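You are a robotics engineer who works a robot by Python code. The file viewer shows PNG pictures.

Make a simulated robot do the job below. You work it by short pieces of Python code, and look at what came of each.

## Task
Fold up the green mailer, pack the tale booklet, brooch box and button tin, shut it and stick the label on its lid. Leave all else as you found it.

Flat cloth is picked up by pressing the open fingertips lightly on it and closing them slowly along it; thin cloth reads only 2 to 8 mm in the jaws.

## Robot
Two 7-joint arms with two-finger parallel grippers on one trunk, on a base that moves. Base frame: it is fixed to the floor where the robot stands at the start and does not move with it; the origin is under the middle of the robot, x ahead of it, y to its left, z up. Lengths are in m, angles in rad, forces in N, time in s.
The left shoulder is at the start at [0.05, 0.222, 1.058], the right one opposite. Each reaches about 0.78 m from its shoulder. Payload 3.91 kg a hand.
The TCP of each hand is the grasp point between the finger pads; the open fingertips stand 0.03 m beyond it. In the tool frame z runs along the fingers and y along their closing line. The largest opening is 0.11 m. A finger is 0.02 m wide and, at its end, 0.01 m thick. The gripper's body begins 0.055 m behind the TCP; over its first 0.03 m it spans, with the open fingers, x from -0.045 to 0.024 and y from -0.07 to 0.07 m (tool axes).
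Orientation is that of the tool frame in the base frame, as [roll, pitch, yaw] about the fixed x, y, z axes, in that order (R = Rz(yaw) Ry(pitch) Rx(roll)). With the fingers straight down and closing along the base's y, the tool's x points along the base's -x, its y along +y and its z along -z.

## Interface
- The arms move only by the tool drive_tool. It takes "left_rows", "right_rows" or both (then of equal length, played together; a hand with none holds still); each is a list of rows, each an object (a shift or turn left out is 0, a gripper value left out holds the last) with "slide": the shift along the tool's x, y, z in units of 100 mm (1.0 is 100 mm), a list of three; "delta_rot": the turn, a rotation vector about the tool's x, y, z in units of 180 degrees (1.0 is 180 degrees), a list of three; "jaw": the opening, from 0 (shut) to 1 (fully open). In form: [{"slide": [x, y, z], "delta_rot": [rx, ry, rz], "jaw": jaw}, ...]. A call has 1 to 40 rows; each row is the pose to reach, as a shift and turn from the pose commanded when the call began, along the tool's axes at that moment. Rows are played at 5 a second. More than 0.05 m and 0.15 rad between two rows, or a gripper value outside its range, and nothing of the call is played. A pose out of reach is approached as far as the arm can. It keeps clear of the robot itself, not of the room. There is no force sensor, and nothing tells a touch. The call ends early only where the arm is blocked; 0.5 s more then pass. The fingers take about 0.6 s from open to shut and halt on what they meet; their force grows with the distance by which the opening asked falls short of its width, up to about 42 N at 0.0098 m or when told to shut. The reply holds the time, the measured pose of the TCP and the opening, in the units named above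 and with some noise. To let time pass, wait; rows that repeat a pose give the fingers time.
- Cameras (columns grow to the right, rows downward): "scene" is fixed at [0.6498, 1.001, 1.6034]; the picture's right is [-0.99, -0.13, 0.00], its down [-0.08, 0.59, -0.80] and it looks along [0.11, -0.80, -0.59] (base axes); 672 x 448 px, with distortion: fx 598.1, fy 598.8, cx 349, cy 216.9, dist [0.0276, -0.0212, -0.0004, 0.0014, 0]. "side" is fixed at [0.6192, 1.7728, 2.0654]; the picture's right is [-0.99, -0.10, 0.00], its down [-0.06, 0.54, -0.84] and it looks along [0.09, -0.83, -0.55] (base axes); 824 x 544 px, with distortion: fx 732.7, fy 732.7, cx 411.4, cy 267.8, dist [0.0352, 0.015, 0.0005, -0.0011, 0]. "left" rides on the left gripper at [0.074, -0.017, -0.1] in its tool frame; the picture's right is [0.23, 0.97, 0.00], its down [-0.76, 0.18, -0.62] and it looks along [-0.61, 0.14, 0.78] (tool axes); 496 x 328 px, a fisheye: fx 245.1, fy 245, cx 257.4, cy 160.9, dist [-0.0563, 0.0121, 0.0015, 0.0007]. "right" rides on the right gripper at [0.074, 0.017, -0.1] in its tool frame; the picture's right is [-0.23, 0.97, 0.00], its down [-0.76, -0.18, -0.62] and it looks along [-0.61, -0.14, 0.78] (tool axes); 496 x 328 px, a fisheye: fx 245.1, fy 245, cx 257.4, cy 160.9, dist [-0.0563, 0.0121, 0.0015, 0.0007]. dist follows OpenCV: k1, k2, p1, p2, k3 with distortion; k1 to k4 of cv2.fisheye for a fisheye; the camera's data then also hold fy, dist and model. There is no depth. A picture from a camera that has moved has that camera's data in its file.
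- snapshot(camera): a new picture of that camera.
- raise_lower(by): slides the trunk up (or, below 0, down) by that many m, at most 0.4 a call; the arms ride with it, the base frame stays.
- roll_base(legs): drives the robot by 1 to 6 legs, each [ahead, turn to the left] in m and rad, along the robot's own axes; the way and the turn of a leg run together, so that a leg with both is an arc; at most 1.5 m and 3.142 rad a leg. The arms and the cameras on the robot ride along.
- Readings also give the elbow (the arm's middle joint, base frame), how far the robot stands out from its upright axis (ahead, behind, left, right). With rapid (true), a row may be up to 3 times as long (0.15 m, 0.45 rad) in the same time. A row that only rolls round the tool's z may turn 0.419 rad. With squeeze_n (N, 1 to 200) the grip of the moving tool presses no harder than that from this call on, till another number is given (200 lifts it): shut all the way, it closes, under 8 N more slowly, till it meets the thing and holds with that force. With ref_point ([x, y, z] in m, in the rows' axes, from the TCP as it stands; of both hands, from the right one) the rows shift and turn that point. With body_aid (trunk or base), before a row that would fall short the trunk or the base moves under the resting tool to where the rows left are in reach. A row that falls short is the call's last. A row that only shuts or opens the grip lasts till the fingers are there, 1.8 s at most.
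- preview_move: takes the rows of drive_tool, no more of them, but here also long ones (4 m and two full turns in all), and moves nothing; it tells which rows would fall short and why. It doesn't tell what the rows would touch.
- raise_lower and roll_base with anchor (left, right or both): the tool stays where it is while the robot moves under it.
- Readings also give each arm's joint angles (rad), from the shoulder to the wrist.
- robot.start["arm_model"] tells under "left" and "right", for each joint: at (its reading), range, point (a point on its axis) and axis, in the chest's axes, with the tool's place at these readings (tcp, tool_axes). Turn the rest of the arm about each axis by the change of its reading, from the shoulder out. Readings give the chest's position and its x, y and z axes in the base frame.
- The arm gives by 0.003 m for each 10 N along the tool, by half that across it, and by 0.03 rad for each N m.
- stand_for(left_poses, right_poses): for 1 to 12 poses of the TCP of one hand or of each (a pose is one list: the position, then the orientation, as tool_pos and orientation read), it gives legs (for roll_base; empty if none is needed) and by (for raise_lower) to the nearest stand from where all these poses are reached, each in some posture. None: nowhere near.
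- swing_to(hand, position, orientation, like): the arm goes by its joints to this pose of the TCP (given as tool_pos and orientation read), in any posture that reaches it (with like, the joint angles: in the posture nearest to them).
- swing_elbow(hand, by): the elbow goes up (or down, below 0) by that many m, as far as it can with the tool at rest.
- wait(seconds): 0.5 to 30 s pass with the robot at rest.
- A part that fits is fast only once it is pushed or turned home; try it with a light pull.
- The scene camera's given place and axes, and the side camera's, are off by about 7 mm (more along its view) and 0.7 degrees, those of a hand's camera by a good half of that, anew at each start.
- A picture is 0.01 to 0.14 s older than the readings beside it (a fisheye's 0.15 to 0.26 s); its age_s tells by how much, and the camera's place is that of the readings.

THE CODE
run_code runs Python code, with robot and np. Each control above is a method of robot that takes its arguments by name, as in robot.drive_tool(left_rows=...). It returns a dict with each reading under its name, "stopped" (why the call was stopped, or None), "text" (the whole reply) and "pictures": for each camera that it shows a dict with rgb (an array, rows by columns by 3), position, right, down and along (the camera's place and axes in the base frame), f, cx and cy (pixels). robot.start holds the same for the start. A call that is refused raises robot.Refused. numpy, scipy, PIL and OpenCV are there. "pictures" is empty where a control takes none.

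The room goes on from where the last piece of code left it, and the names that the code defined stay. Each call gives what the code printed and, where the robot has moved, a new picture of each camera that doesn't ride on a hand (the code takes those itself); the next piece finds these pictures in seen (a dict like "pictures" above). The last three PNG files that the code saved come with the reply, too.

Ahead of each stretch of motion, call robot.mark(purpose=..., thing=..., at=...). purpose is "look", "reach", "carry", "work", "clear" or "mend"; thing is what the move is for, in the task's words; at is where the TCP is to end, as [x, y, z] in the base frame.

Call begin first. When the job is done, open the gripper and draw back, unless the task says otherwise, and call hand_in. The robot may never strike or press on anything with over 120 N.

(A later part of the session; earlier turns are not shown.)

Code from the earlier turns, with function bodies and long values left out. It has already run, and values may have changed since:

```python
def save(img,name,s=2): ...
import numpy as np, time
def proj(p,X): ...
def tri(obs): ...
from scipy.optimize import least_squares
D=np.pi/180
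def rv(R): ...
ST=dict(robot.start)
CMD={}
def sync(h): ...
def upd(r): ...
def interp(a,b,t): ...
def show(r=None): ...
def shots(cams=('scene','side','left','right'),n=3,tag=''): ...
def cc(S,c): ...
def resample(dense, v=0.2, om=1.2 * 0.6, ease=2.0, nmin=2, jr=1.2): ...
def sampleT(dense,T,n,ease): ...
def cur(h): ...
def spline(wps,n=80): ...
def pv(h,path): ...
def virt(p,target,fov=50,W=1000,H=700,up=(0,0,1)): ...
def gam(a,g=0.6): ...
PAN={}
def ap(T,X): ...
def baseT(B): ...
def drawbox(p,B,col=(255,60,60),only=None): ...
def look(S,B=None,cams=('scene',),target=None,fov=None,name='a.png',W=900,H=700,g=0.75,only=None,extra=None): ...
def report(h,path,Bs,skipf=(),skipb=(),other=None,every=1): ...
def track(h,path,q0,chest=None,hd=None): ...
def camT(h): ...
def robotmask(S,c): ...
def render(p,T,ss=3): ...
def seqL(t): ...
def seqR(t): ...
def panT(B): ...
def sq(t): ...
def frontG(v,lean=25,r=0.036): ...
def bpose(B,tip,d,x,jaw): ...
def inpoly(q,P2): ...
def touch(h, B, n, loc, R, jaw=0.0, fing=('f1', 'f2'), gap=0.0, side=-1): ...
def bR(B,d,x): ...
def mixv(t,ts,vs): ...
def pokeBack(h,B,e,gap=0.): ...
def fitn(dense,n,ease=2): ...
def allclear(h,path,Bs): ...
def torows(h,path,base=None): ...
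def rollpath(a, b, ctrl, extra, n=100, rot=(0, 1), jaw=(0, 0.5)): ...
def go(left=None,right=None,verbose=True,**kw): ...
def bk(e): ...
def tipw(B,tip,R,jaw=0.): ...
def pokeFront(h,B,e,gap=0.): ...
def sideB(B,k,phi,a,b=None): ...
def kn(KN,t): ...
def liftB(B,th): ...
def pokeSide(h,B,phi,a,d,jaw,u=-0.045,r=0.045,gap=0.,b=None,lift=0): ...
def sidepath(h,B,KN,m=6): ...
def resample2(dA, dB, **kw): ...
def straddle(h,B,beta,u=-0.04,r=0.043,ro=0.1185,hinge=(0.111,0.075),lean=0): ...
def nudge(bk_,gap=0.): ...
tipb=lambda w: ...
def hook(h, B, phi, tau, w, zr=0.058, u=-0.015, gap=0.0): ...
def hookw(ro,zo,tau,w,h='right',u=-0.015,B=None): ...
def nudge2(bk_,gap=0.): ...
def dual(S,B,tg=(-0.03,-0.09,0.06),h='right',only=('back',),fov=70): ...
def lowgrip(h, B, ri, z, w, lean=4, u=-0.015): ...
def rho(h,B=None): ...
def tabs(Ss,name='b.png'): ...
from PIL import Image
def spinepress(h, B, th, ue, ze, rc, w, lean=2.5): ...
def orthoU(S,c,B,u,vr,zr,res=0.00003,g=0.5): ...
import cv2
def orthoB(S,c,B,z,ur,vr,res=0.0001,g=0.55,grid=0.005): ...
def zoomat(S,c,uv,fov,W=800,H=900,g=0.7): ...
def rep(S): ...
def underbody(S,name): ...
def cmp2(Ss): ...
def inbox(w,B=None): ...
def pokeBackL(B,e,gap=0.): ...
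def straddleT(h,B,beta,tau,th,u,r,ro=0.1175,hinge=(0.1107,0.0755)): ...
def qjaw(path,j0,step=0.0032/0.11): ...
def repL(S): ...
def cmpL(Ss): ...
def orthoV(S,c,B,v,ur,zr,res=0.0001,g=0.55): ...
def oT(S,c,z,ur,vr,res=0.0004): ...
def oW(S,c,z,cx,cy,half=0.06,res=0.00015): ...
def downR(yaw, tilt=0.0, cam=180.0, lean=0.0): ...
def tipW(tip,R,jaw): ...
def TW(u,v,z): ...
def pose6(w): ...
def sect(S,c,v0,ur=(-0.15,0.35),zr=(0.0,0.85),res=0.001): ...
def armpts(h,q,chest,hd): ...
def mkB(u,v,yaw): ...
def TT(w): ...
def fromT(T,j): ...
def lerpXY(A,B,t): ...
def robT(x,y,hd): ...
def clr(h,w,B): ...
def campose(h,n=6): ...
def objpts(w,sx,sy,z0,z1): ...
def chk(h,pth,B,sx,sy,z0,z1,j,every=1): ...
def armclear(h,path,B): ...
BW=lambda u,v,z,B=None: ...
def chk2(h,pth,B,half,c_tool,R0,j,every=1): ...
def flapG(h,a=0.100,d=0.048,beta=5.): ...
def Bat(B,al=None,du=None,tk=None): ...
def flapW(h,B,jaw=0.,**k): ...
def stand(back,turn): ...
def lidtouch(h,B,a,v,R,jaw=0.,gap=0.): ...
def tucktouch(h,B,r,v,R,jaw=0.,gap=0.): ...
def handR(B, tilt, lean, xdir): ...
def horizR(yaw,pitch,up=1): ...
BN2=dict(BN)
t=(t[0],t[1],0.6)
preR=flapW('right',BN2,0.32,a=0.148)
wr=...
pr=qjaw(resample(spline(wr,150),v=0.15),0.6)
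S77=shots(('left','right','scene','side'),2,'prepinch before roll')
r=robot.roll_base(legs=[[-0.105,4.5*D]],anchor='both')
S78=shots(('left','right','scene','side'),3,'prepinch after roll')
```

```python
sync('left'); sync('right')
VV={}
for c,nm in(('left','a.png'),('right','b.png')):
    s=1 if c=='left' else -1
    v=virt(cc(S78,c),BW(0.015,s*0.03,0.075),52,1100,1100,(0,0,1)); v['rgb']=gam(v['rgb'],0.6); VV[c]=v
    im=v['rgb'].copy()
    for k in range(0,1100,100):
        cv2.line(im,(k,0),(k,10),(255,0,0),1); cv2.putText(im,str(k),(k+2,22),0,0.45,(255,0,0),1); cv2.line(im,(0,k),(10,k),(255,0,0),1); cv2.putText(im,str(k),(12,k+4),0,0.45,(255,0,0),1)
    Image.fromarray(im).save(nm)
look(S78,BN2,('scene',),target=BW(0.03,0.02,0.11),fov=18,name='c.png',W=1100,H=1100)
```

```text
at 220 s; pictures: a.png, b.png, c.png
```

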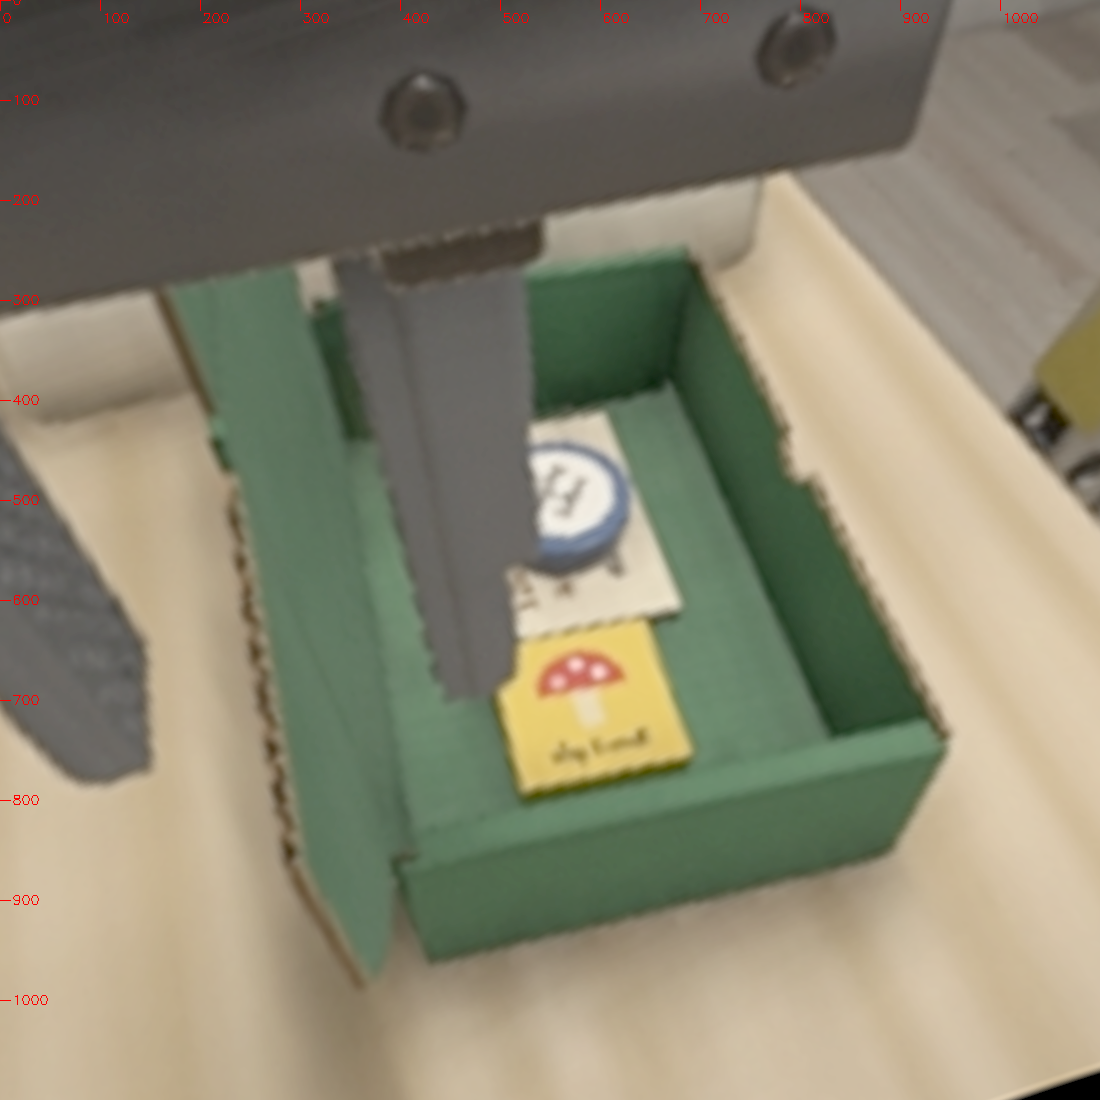

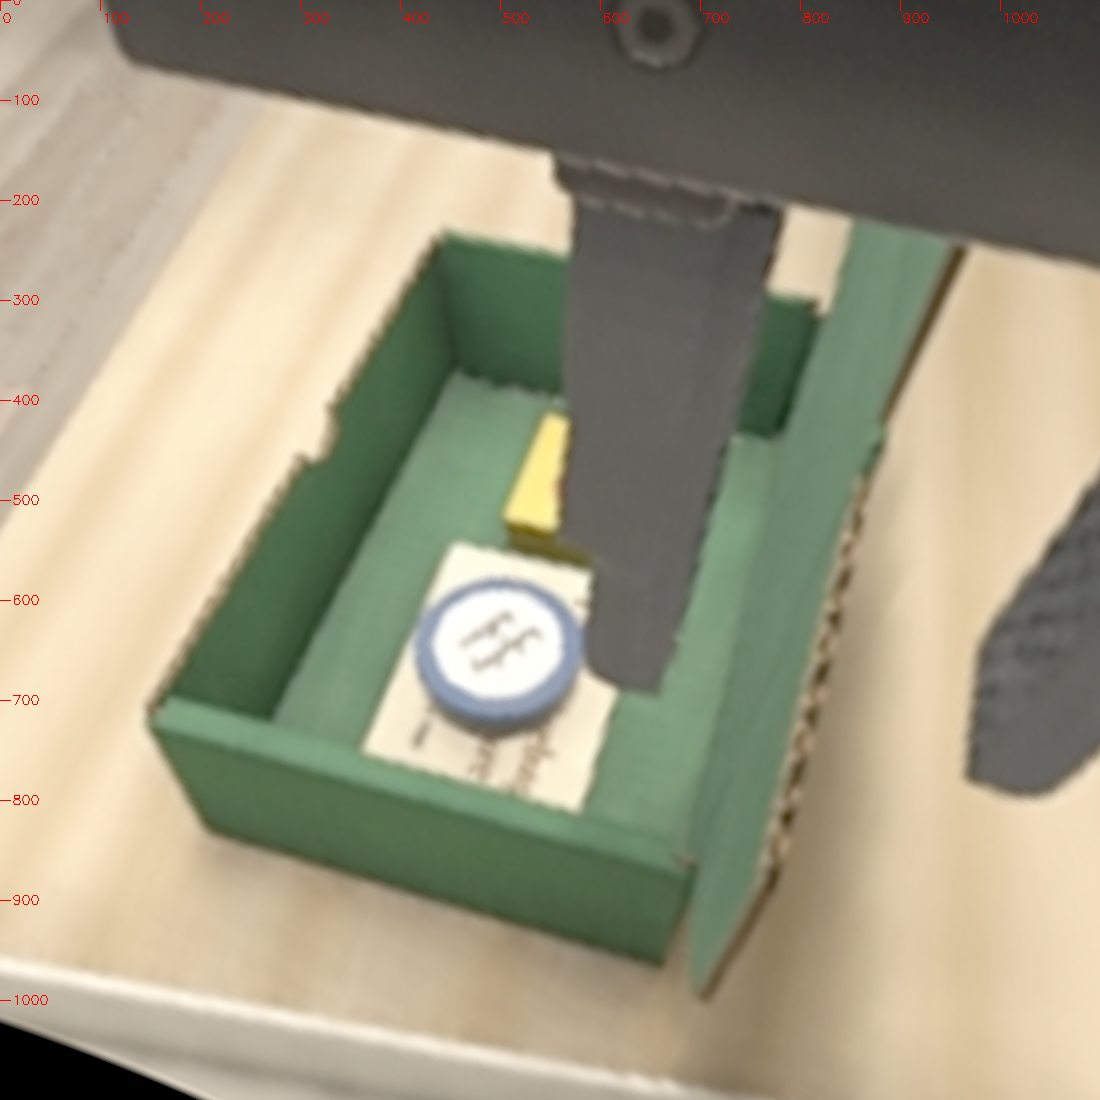

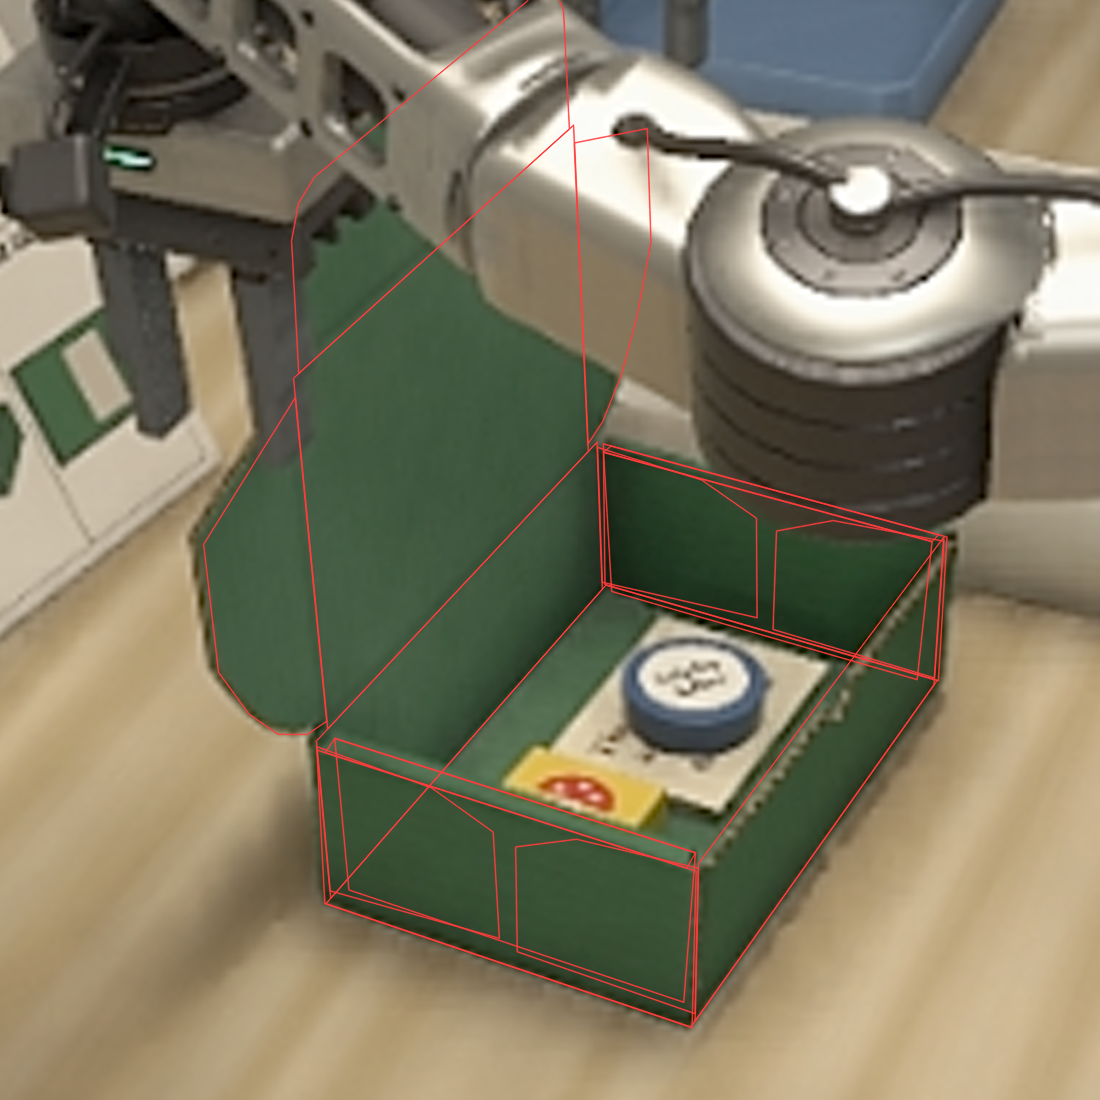

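```python
L_,R_=VV['left'],VV['right']
Bi2=np.linalg.inv(baseT(BN2))
for nm,a_,b_ in(('frontTL',(945,735),(440,240)),('frontTR',(697,262),(152,712)),('notchL',(812,480),(335,405)),('notchR',(782,430),(302,458)),('bookFL',(680,610),(453,543)),('bookFR',(603,413),(362,750))):
    X,e=tri([(L_,np.array(a_,float)),(R_,np.array(b_,float))]); print(nm,(ap(Bi2,X)[0]*1e3).round(1),e)
obs=[(L_,(290,860),'duL',(261,167,0)),(L_,(362,985),'duL',(210,167,0)),(L_,(232,478),'duL',(283,104.5,0)),
     (L_,(430,963),'base',(71,116,-1.5)),(L_,(890,850),'base',(-73,116,-1.5)),(L_,(945,735),'front',(-145,112.5,0)),(L_,(697,262),'front',(-145,-112.5,0)),
     (R_,(772,875),'duR',(261,-167,0)),(R_,(705,995),'duR',(210,-167,0)),(R_,(866,480),'duR',(283,-104.5,0)),
     (R_,(663,967),'base',(71,-116,-1.5)),(R_,(207,830),'base',(-73,-116,-1.5)),(R_,(152,712),'front',(-145,-112.5,0)),(R_,(440,240),'front',(-145,112.5,0))]
def fitP(B,keys,obs,prior=0.3):
    st=np.array([0.001 if k in'xyz' else (0.3 if k in('yaw','pitch','roll') else 1.0) for k in keys]); x0=np.array([B.get(k,0) for k in keys],float)
    def res(x):
        T=panT(dict(B,**dict(zip(keys,x0+x*st)))); return np.r_[np.concatenate([(proj(p,ap(T[n],np.array(loc)*1e-3))[0]-uv)/4 for p,uv,n,loc in obs]),x*prior*0.3]
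    r=least_squares(res,np.zeros(len(keys))); Bn=dict(B,**dict(zip(keys,x0+r.x*st)))
    print({k:round(float(Bn[k]),4 if k in 'xyz' else 1) for k in keys}); print((r.fun[:-len(keys)]*4).reshape(-1,2).round().tolist()); return Bn
B6=fitP(BN2,['x','y','z','yaw','front','back','lid'],obs)
print(BN2['x'],BN2['y'],BN2['yaw'])
print(PAN['outL'][1],PAN['base'][3])
```

```text
frontTL [-73. 113.  67.] [array([-9.9,  4.4]), array([-6.5, -4. ])]
frontTR [ -78.1 -111.9   64.7] [array([-1.3,  0.8]), array([-2., -1.])]
notchL [-75.1  13.8  67.8] [array([-3.9,  2. ]), array([-3.7, -2.1])]
notchR [-75.5 -12.   66.9] [array([-1.3,  0.7]), array([-1.4, -0.8])]
bookFL [-35.5  12.4   5.7] [array([-2.4,  1. ]), array([-2.4, -1. ])]
bookFR [-32.5 -84.6  16.5] [array([-2.1,  0.9]), array([-2.7, -1.1])]
{'x': 0.7625, 'y': -0.0544, 'z': 0.7818, 'yaw': -19.5, 'front': 87.7, 'back': 86.2, 'lid': -0.0}
[[5.0, 16.0], [1.0, -1.0], [-5.0, -4.0], [7.0, -6.0], [-16.0, 3.0], [-5.0, -6.0], [-8.0, -13.0], [-4.0, 16.0], [1.0, -1.0], [-3.0, -3.0], [-12.0, -12.0], [13.0, -0.0], [1.0, -7.0], [-9.0, -12.0]]
0.7601883247900242 -0.05292479534919669 -19.18900190555683
[0.    0.116 0.   ] [[-0.074 -0.116  0.   ]
 [ 0.074 -0.116  0.   ]
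 [ 0.074  0.116  0.   ]
 [-0.074  0.116  0.   ]]
at 220 s; pictures: none, as the robot has not moved
```

```python
Bi=np.linalg.inv(baseT(B6)); GK=dict(a=0.100,d=0.048,beta=8.)
al0=B6['lid']+B6['back']-90
def Bseq(al,du):
    bk=B6['back']+(88.5-B6['back'])*np.clip((al-al0)/35,0,1)
    return Bat(dict(B6,back=bk),al,du)
sm=lambda x: (lambda y:y*y*(3-2*y))(np.clip(x,0,1))
ts=np.linspace(0,1,80)
seq1=[Bseq(al0+(20-al0)*np.clip((t-0.35)/0.65,0,1)**1.5,98*t) for t in ts]
seq2=[Bseq(20+32*t,98) for t in ts]
gL,gR=flapW('left',B6,0.32,**GK),flapW('right',B6,0.32,**GK)
for h,g in(('left',gL),('right',gR)):
    ap_=resample(spline([cur(h),g]),v=0.08)
    P_=ap_+[flapW(h,B,0.0,**GK) for B in seq1[::8]+seq2[::16]+seq2[-1:]]
    Q,E=track(h,P_,ST[h+'_joint angles']); print(h,Q.min(0).round(2),Q.max(0).round(2),E.max().round(4)); pv(h,P_)
    report(h,ap_,B6,every=2)
    Bs=seq1[::16]+seq2[::16]+seq2[-1:]
    report(h,[flapW(h,B,0.03,**GK) for B in Bs],Bs,skipf=('duL','duR'))
```

```text
left [ 0.58  0.45 -1.26  0.85 -0.22 -1.8  -1.25] [ 1.46  0.92 -1.08  2.24  1.4  -1.22  1.57] 0.0
preview: every row is in reach
 0 fing duL 19 body tuck 35 table 212 tray 328 wr 0.54
 2 fing duL 13 body tuck 23 table 185 tray 317 wr 0.55
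 4 fing duL 16 body tuck 21 table 169 tray 311 wr 0.55
 0 fing lid 38 body tuck 21 table 170 tray 314 wr 0.55
 1 fing lid 37 body tuck 20 table 172 tray 313 wr 0.52
 2 fing lid 37 body tuck 18 table 173 tray 305 wr 0.49
 3 fing lid 36 body tuck 16 table 169 tray 294 wr 0.45
 4 fing lid 36 body tuck 14 table 159 tray 280 wr 0.39
 5 fing lid 34 body tuck 9 table 145 tray 255 wr 0.35
 6 fing lid 34 body tuck 9 table 135 tray 248 wr 0.32
 7 fing lid 34 body tuck 9 table 123 tray 240 wr 0.30
 8 fing lid 34 body tuck 9 table 111 tray 232 wr 0.29
 9 fing spL 23 body tuck 9 table 99 tray 225 wr 0.29
10 fing spL 11 body tuck 9 table 81 tray 220 wr 0.30
right [ 1.16  0.21 -1.89  0.92  0.05 -1.73 -0.84] [ 1.56  0.37 -1.39  1.98  1.55 -1.53  2.05] 0.0
preview: every row is in reach
 0 fing duR 25 body tuck 40 table 217 tray 152 wr 0.54
 2 fing duR 14 body tuck 27 table 195 tray 130 wr 0.54
 4 fing duR 15 body tuck 20 table 172 tray 107 wr 0.54
 5 fing duR 16 body tuck 21 table 169 tray 104 wr 0.54
 0 fing lid 38 body tuck 21 table 170 tray 105 wr 0.54
 1 fing lid 37 body tuck 20 table 172 tray 107 wr 0.52
 2 fing lid 37 body tuck 18 table 173 tray 108 wr 0.50
 3 fing lid 36 body tuck 16 table 169 tray 106 wr 0.46
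 4 fing lid 36 body tuck 14 table 159 tray 102 wr 0.42
 5 fing lid 34 body tuck 9 table 145 tray 100 wr 0.40
 6 fing lid 34 body tuck 9 table 135 tray 92 wr 0.38
 7 fing lid 34 body tuck 9 table 123 tray 84 wr 0.36
 8 fing lid 34 body tuck 9 table 111 tray 77 wr 0.36
 9 fing spR 24 body tuck 9 table 99 tray 70 wr 0.36
10 fing spR 12 body tuck 9 table 81 tray 56 wr 0.36
at 220 s; pictures: scene, side
```

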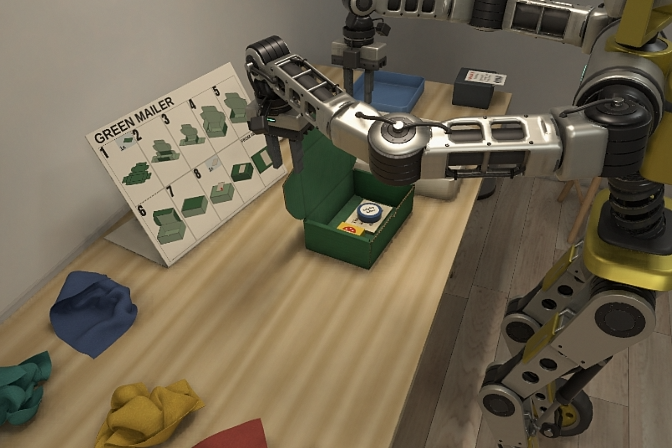

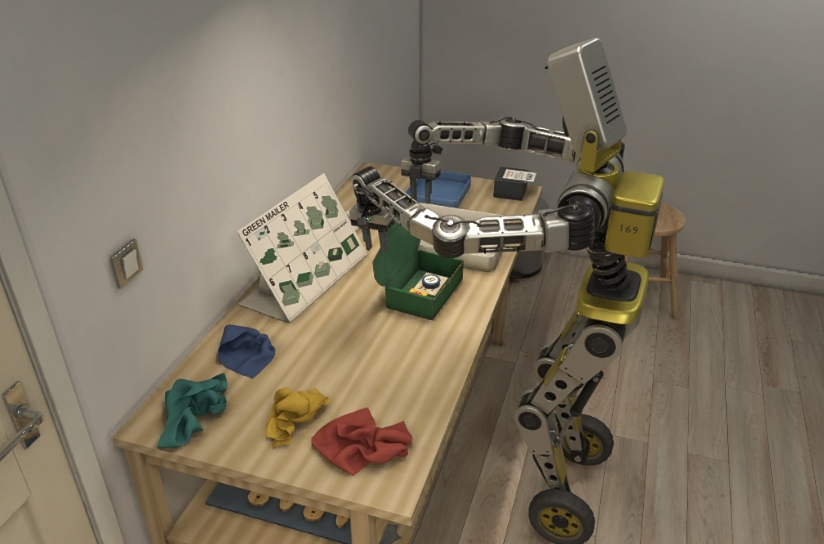

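```python
n=6
def rows_between(a,b,n,ease=2.0):
    d=spline([a,b],40); return sampleT(d,np.linspace(0,1,40),n,ease)
pl=rows_between(cur('left'),(gL[0],gL[1],0.32),n); pr=rows_between(cur('right'),(gR[0],gR[1],0.32),n)
for p_ in (pl,pr):
    for i in (-2,-1): p_[i]=(p_[i][0],p_[i][1],0.17)
robot.mark(purpose='reach',thing='mailer dust flaps',at=[float(x) for x in gR[0]])
r=go(left=pl,right=pr,squeeze_n=15)
S79=shots(('left','right'),2,'around flaps')
Image.fromarray(np.hstack([S79['left']['rgb'],S79['right']['rgb']])).resize((1488,492),Image.BICUBIC).save('a.png')
ims=[]
for h in('left','right'):
    w=cur(h); v=virt(cc(S79,h),w[0]+0.02*w[1][:,2],45,700,700,(0,0,1)); v['rgb']=gam(v['rgb'],0.6); drawbox(v,B6,only=('duL','duR','lid')); ims.append(v['rgb'])
Image.fromarray(np.hstack(ims)).save('b.png')
```

```text
left [0.8975 0.0635 0.984 ] err mm [ 0.4 -0.6  1.4] deg [-0.1  0.1 -0.2] grip 0.0187 q [ 1.39  0.45 -1.17  0.85  1.39 -1.72 -1.26]
right [ 0.7913 -0.23    0.9833] err mm [-1.1  1.3  0.7] deg [-0.1  0.1  0.1] grip 0.02 q [ 1.46  0.24 -1.37  0.93  1.53 -1.6  -0.84]
t 223.3 base [0.2716, 0.01, -0.288] chest [0.2706, 0.0119, 1.1819] stopped None
at 223 s; pictures: scene, side, a.png, b.png
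```

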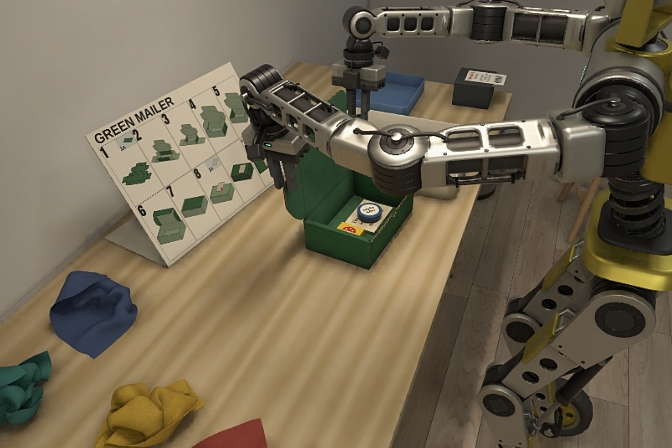

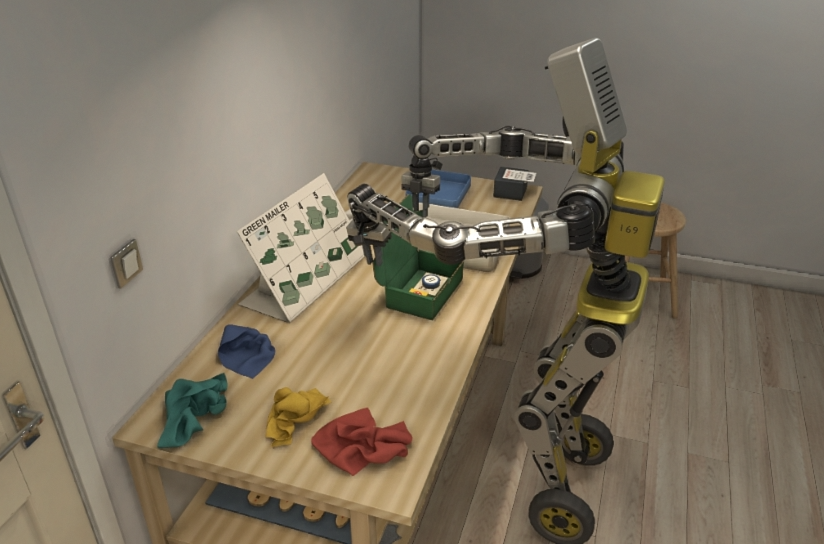

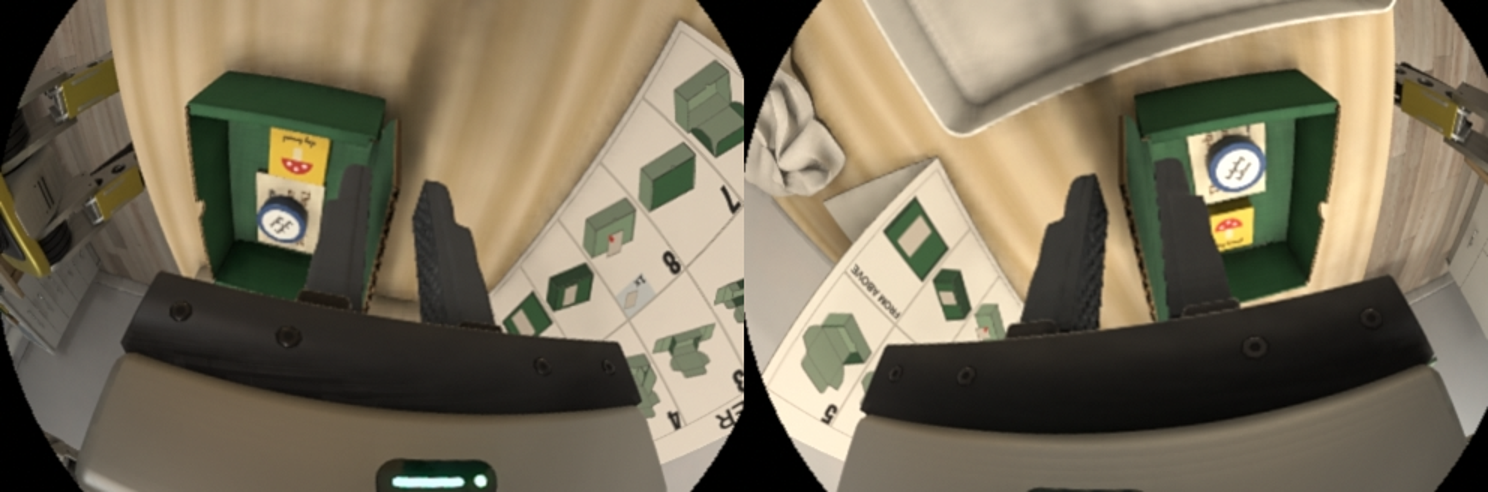

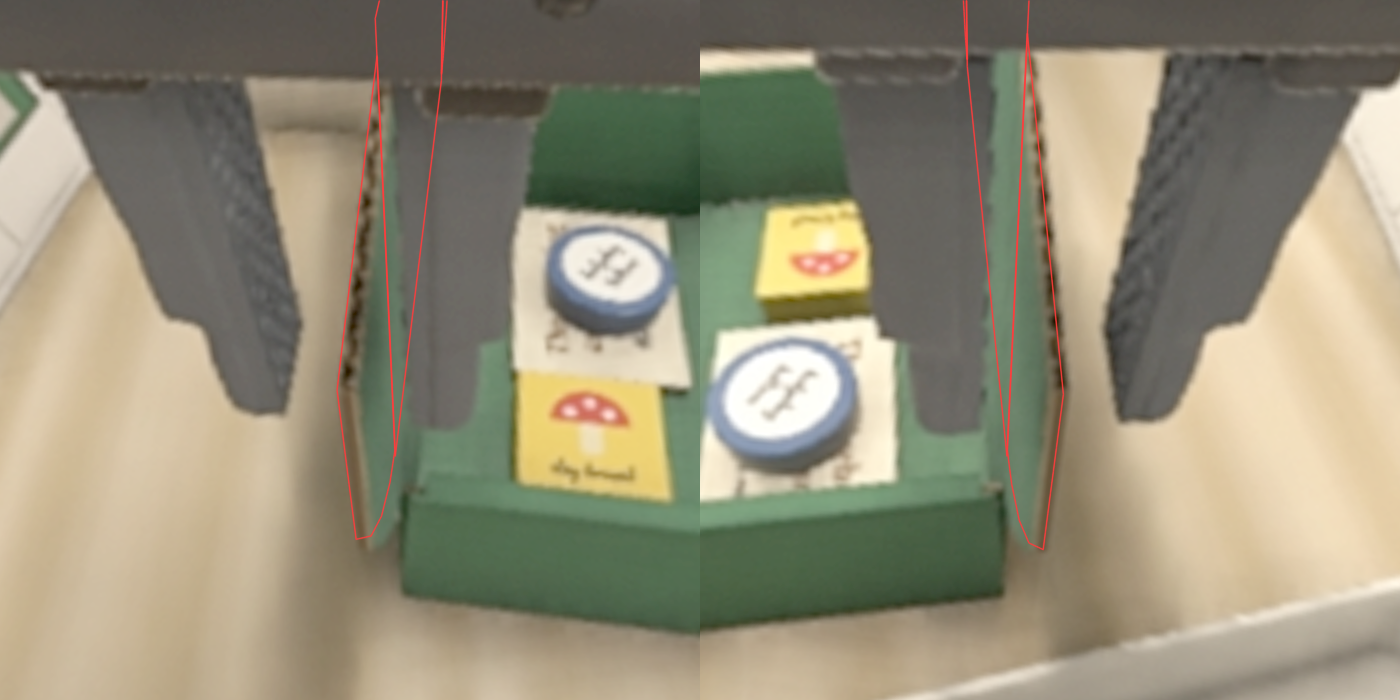

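```python
robot.mark(purpose='work',thing='mailer dust flaps',at=[float(x) for x in flapW('right',seq1[-1],0.,**GK)[0]])
r=go(left=[(gL[0],gL[1],0.)],right=[(gR[0],gR[1],0.)],squeeze_n=15)
tt=np.linspace(0,1,len(seq1))
pl=sampleT([flapW('left',B,0.,**GK) for B in seq1],tt,19,2.5); pr=sampleT([flapW('right',B,0.,**GK) for B in seq1],tt,19,2.5)
print(max(np.linalg.norm(rv(b[1]@a[1].T)) for a,b in zip([gL]+pl,pl)))
if ST['left_grip_width']>0.001 and ST['right_grip_width']>0.001 and max(ST['left_grip_width'],ST['right_grip_width'])<0.006:
    r=go(left=pl,right=pr)
S80=shots(('left','right','scene'),2,'flaps folded')
Image.fromarray(np.hstack([S80['left']['rgb'],S80['right']['rgb']])).resize((1488,492),Image.BICUBIC).save('a.png')
look(S80,seq1[-1],('left','right'),target=BW(0.04,0,0.08),fov=85,name='b.png',W=800,H=800)
look(S80,seq1[-1],('scene',),target=BW(0.02,0.02,0.11),fov=18,name='c.png',W=900,H=900)
```

```text
left [0.8972 0.0635 0.9843] err mm [ 0.1 -0.6  1.7] deg [0.2 0.1 0.2] grip 0.002 q [ 1.39  0.45 -1.17  0.85  1.39 -1.72 -1.25]
right [ 0.7913 -0.2303  0.9832] err mm [-1.1  1.   0.6] deg [-0.1  0.2  0. ] grip 0.0023 q [ 1.46  0.24 -1.37  0.93  1.53 -1.6  -0.84]
t 225.1 base [0.2716, 0.01, -0.288] chest [0.2706, 0.012, 1.1819] stopped None
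0.11637789718300041
left [0.78   0.0434 0.9597] err mm [0.2 0.8 2.2] deg [ 0.  -0.2  0.1] grip 0.0022 q [ 1.03  0.79 -1.11  2.01  0.82 -1.54  1.16]
right [ 0.7146 -0.1404  0.9579] err mm [-0.2  0.3  0.4] deg [-0.1 -0.1  0.2] grip 0.0023 q [ 1.36  0.32 -1.52  1.8   0.88 -1.59  1.66]
t 229.3 base [0.2716, 0.01, -0.288] chest [0.2701, 0.0118, 1.1811] stopped None
at 229 s; pictures: scene, side, a.png, b.png, c.png
```

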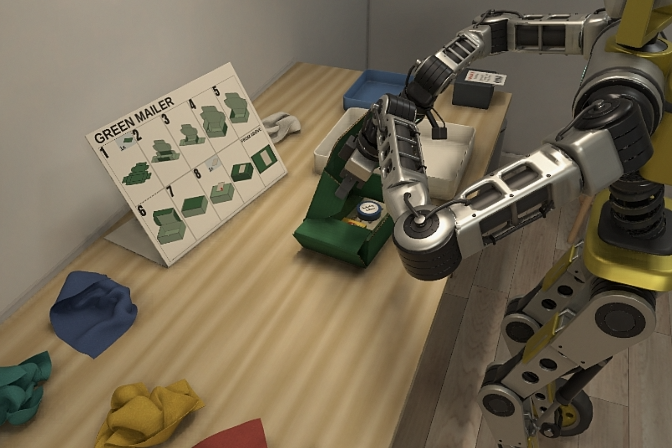

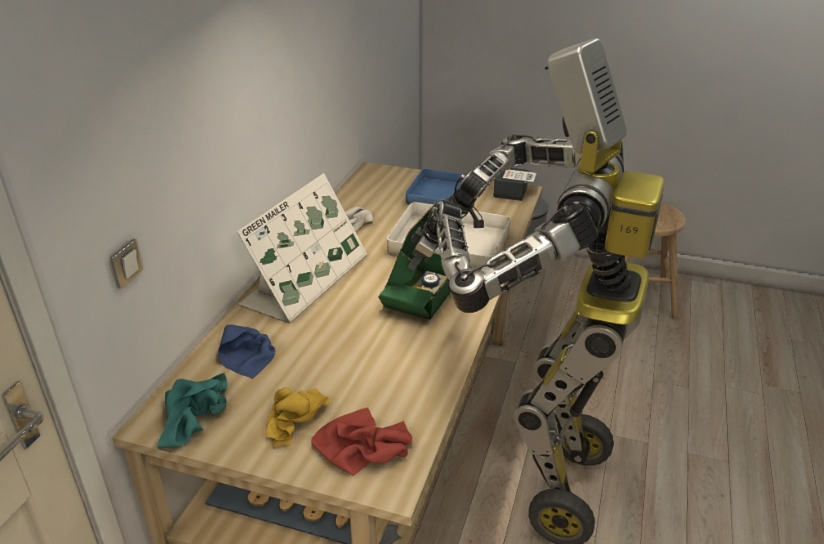

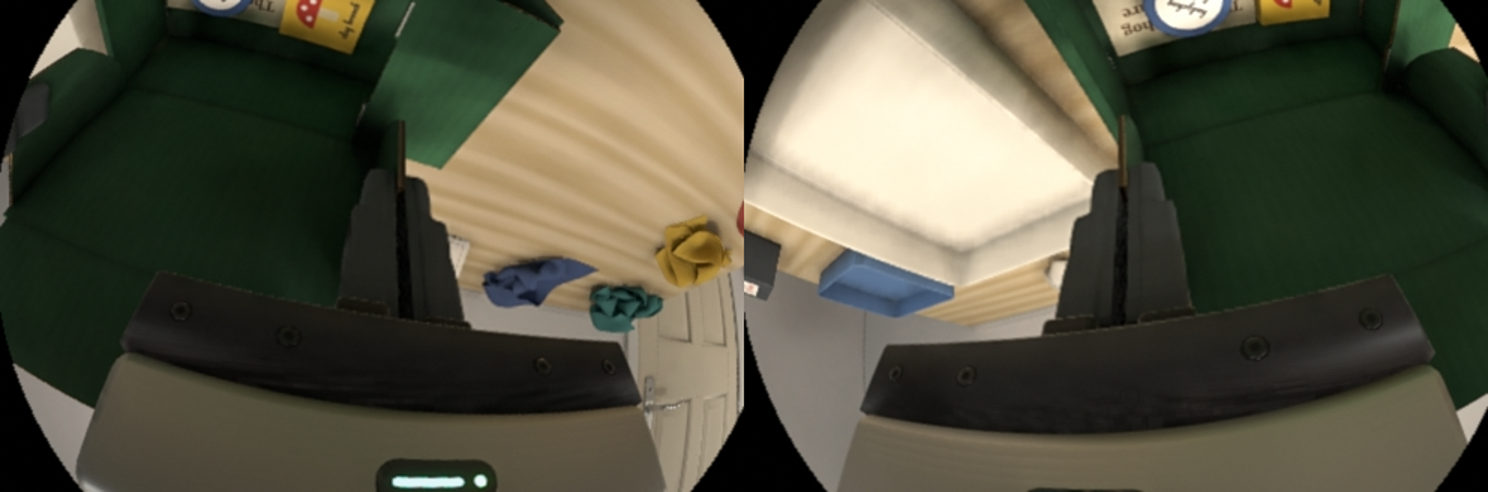

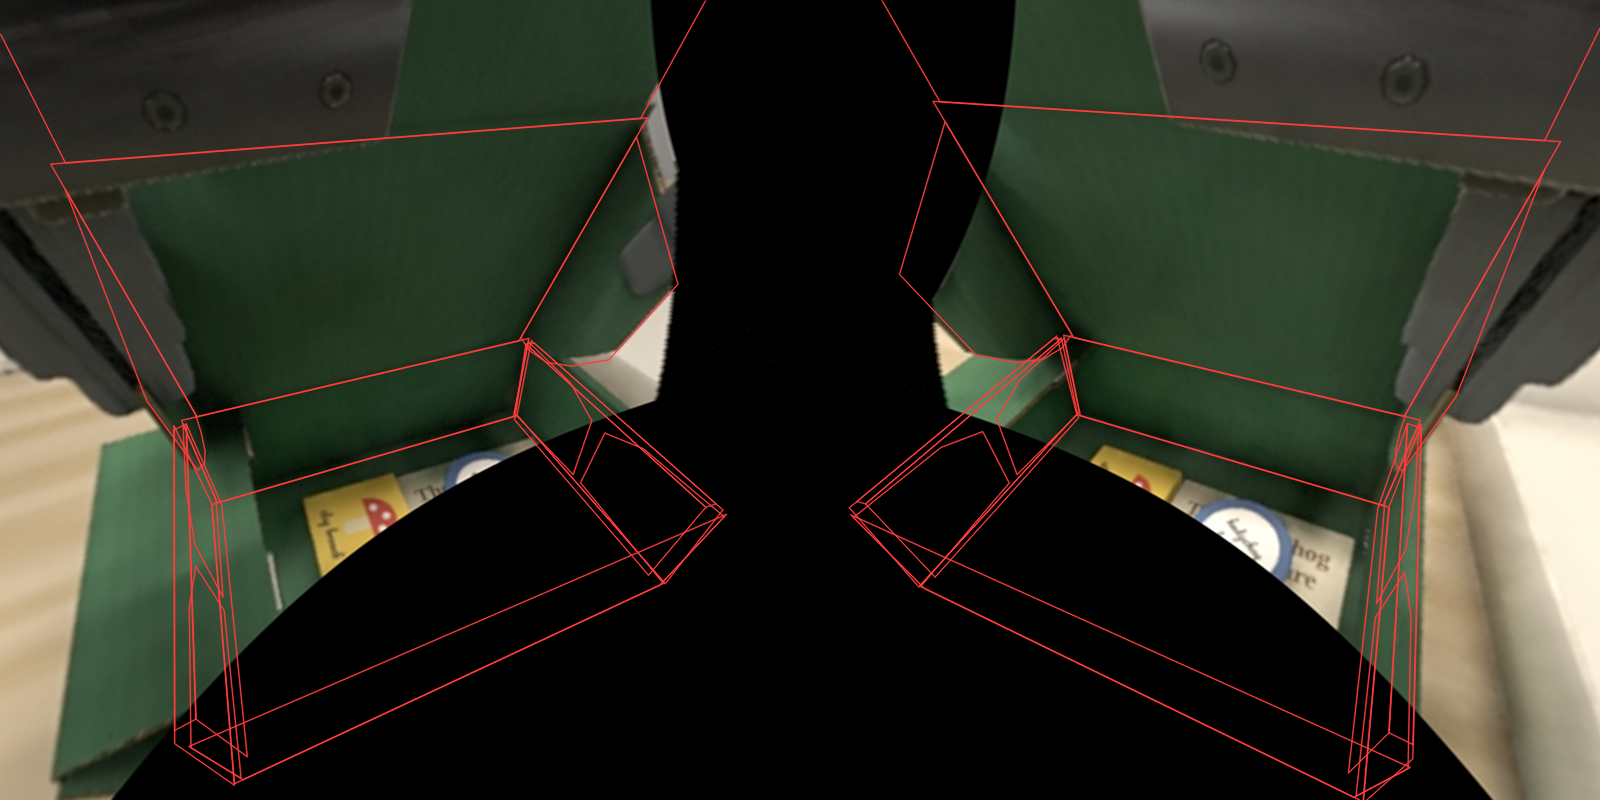

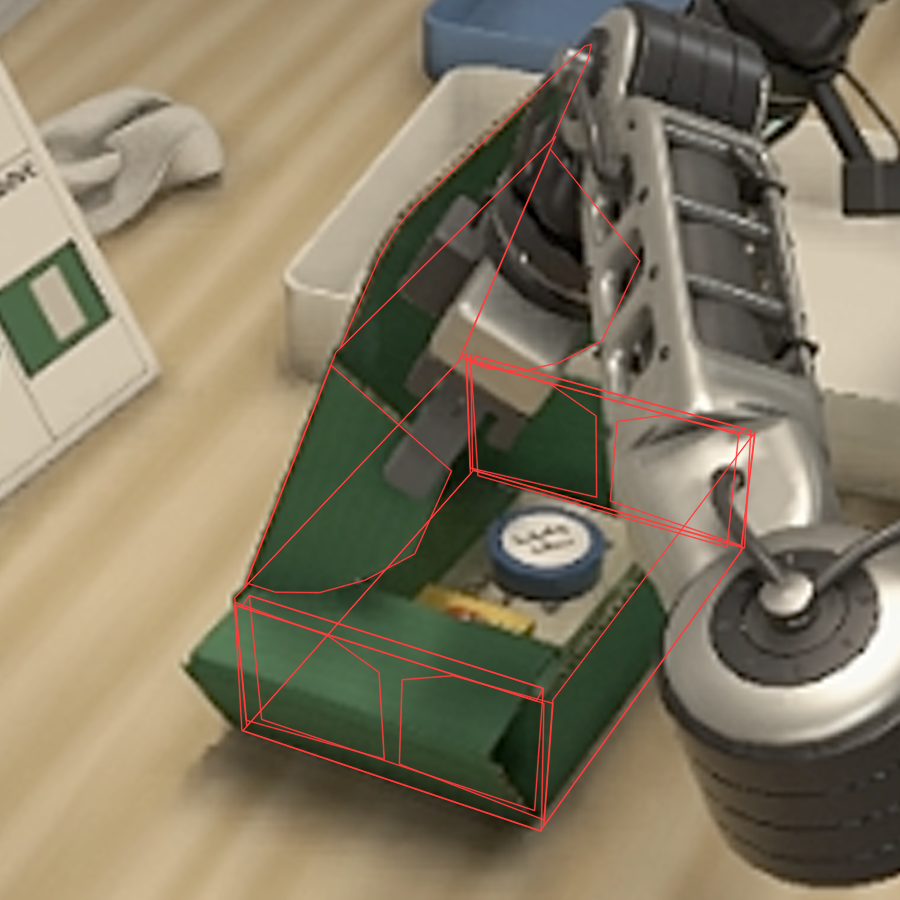

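```python
S80=shots(('left','right','scene','side'),4,'left wall popped')
look(S80,None,('scene',),target=BW(0.0,0.06,0.06),fov=15,name='a.png',W=1100,H=1000,g=0.6)
save(gam(S80['left']['rgb'],0.55),'b.png',3)
save(gam(S80['right']['rgb'],0.55),'c.png',3)
```

```text
at 229 s; pictures: a.png, b.png, c.png
```

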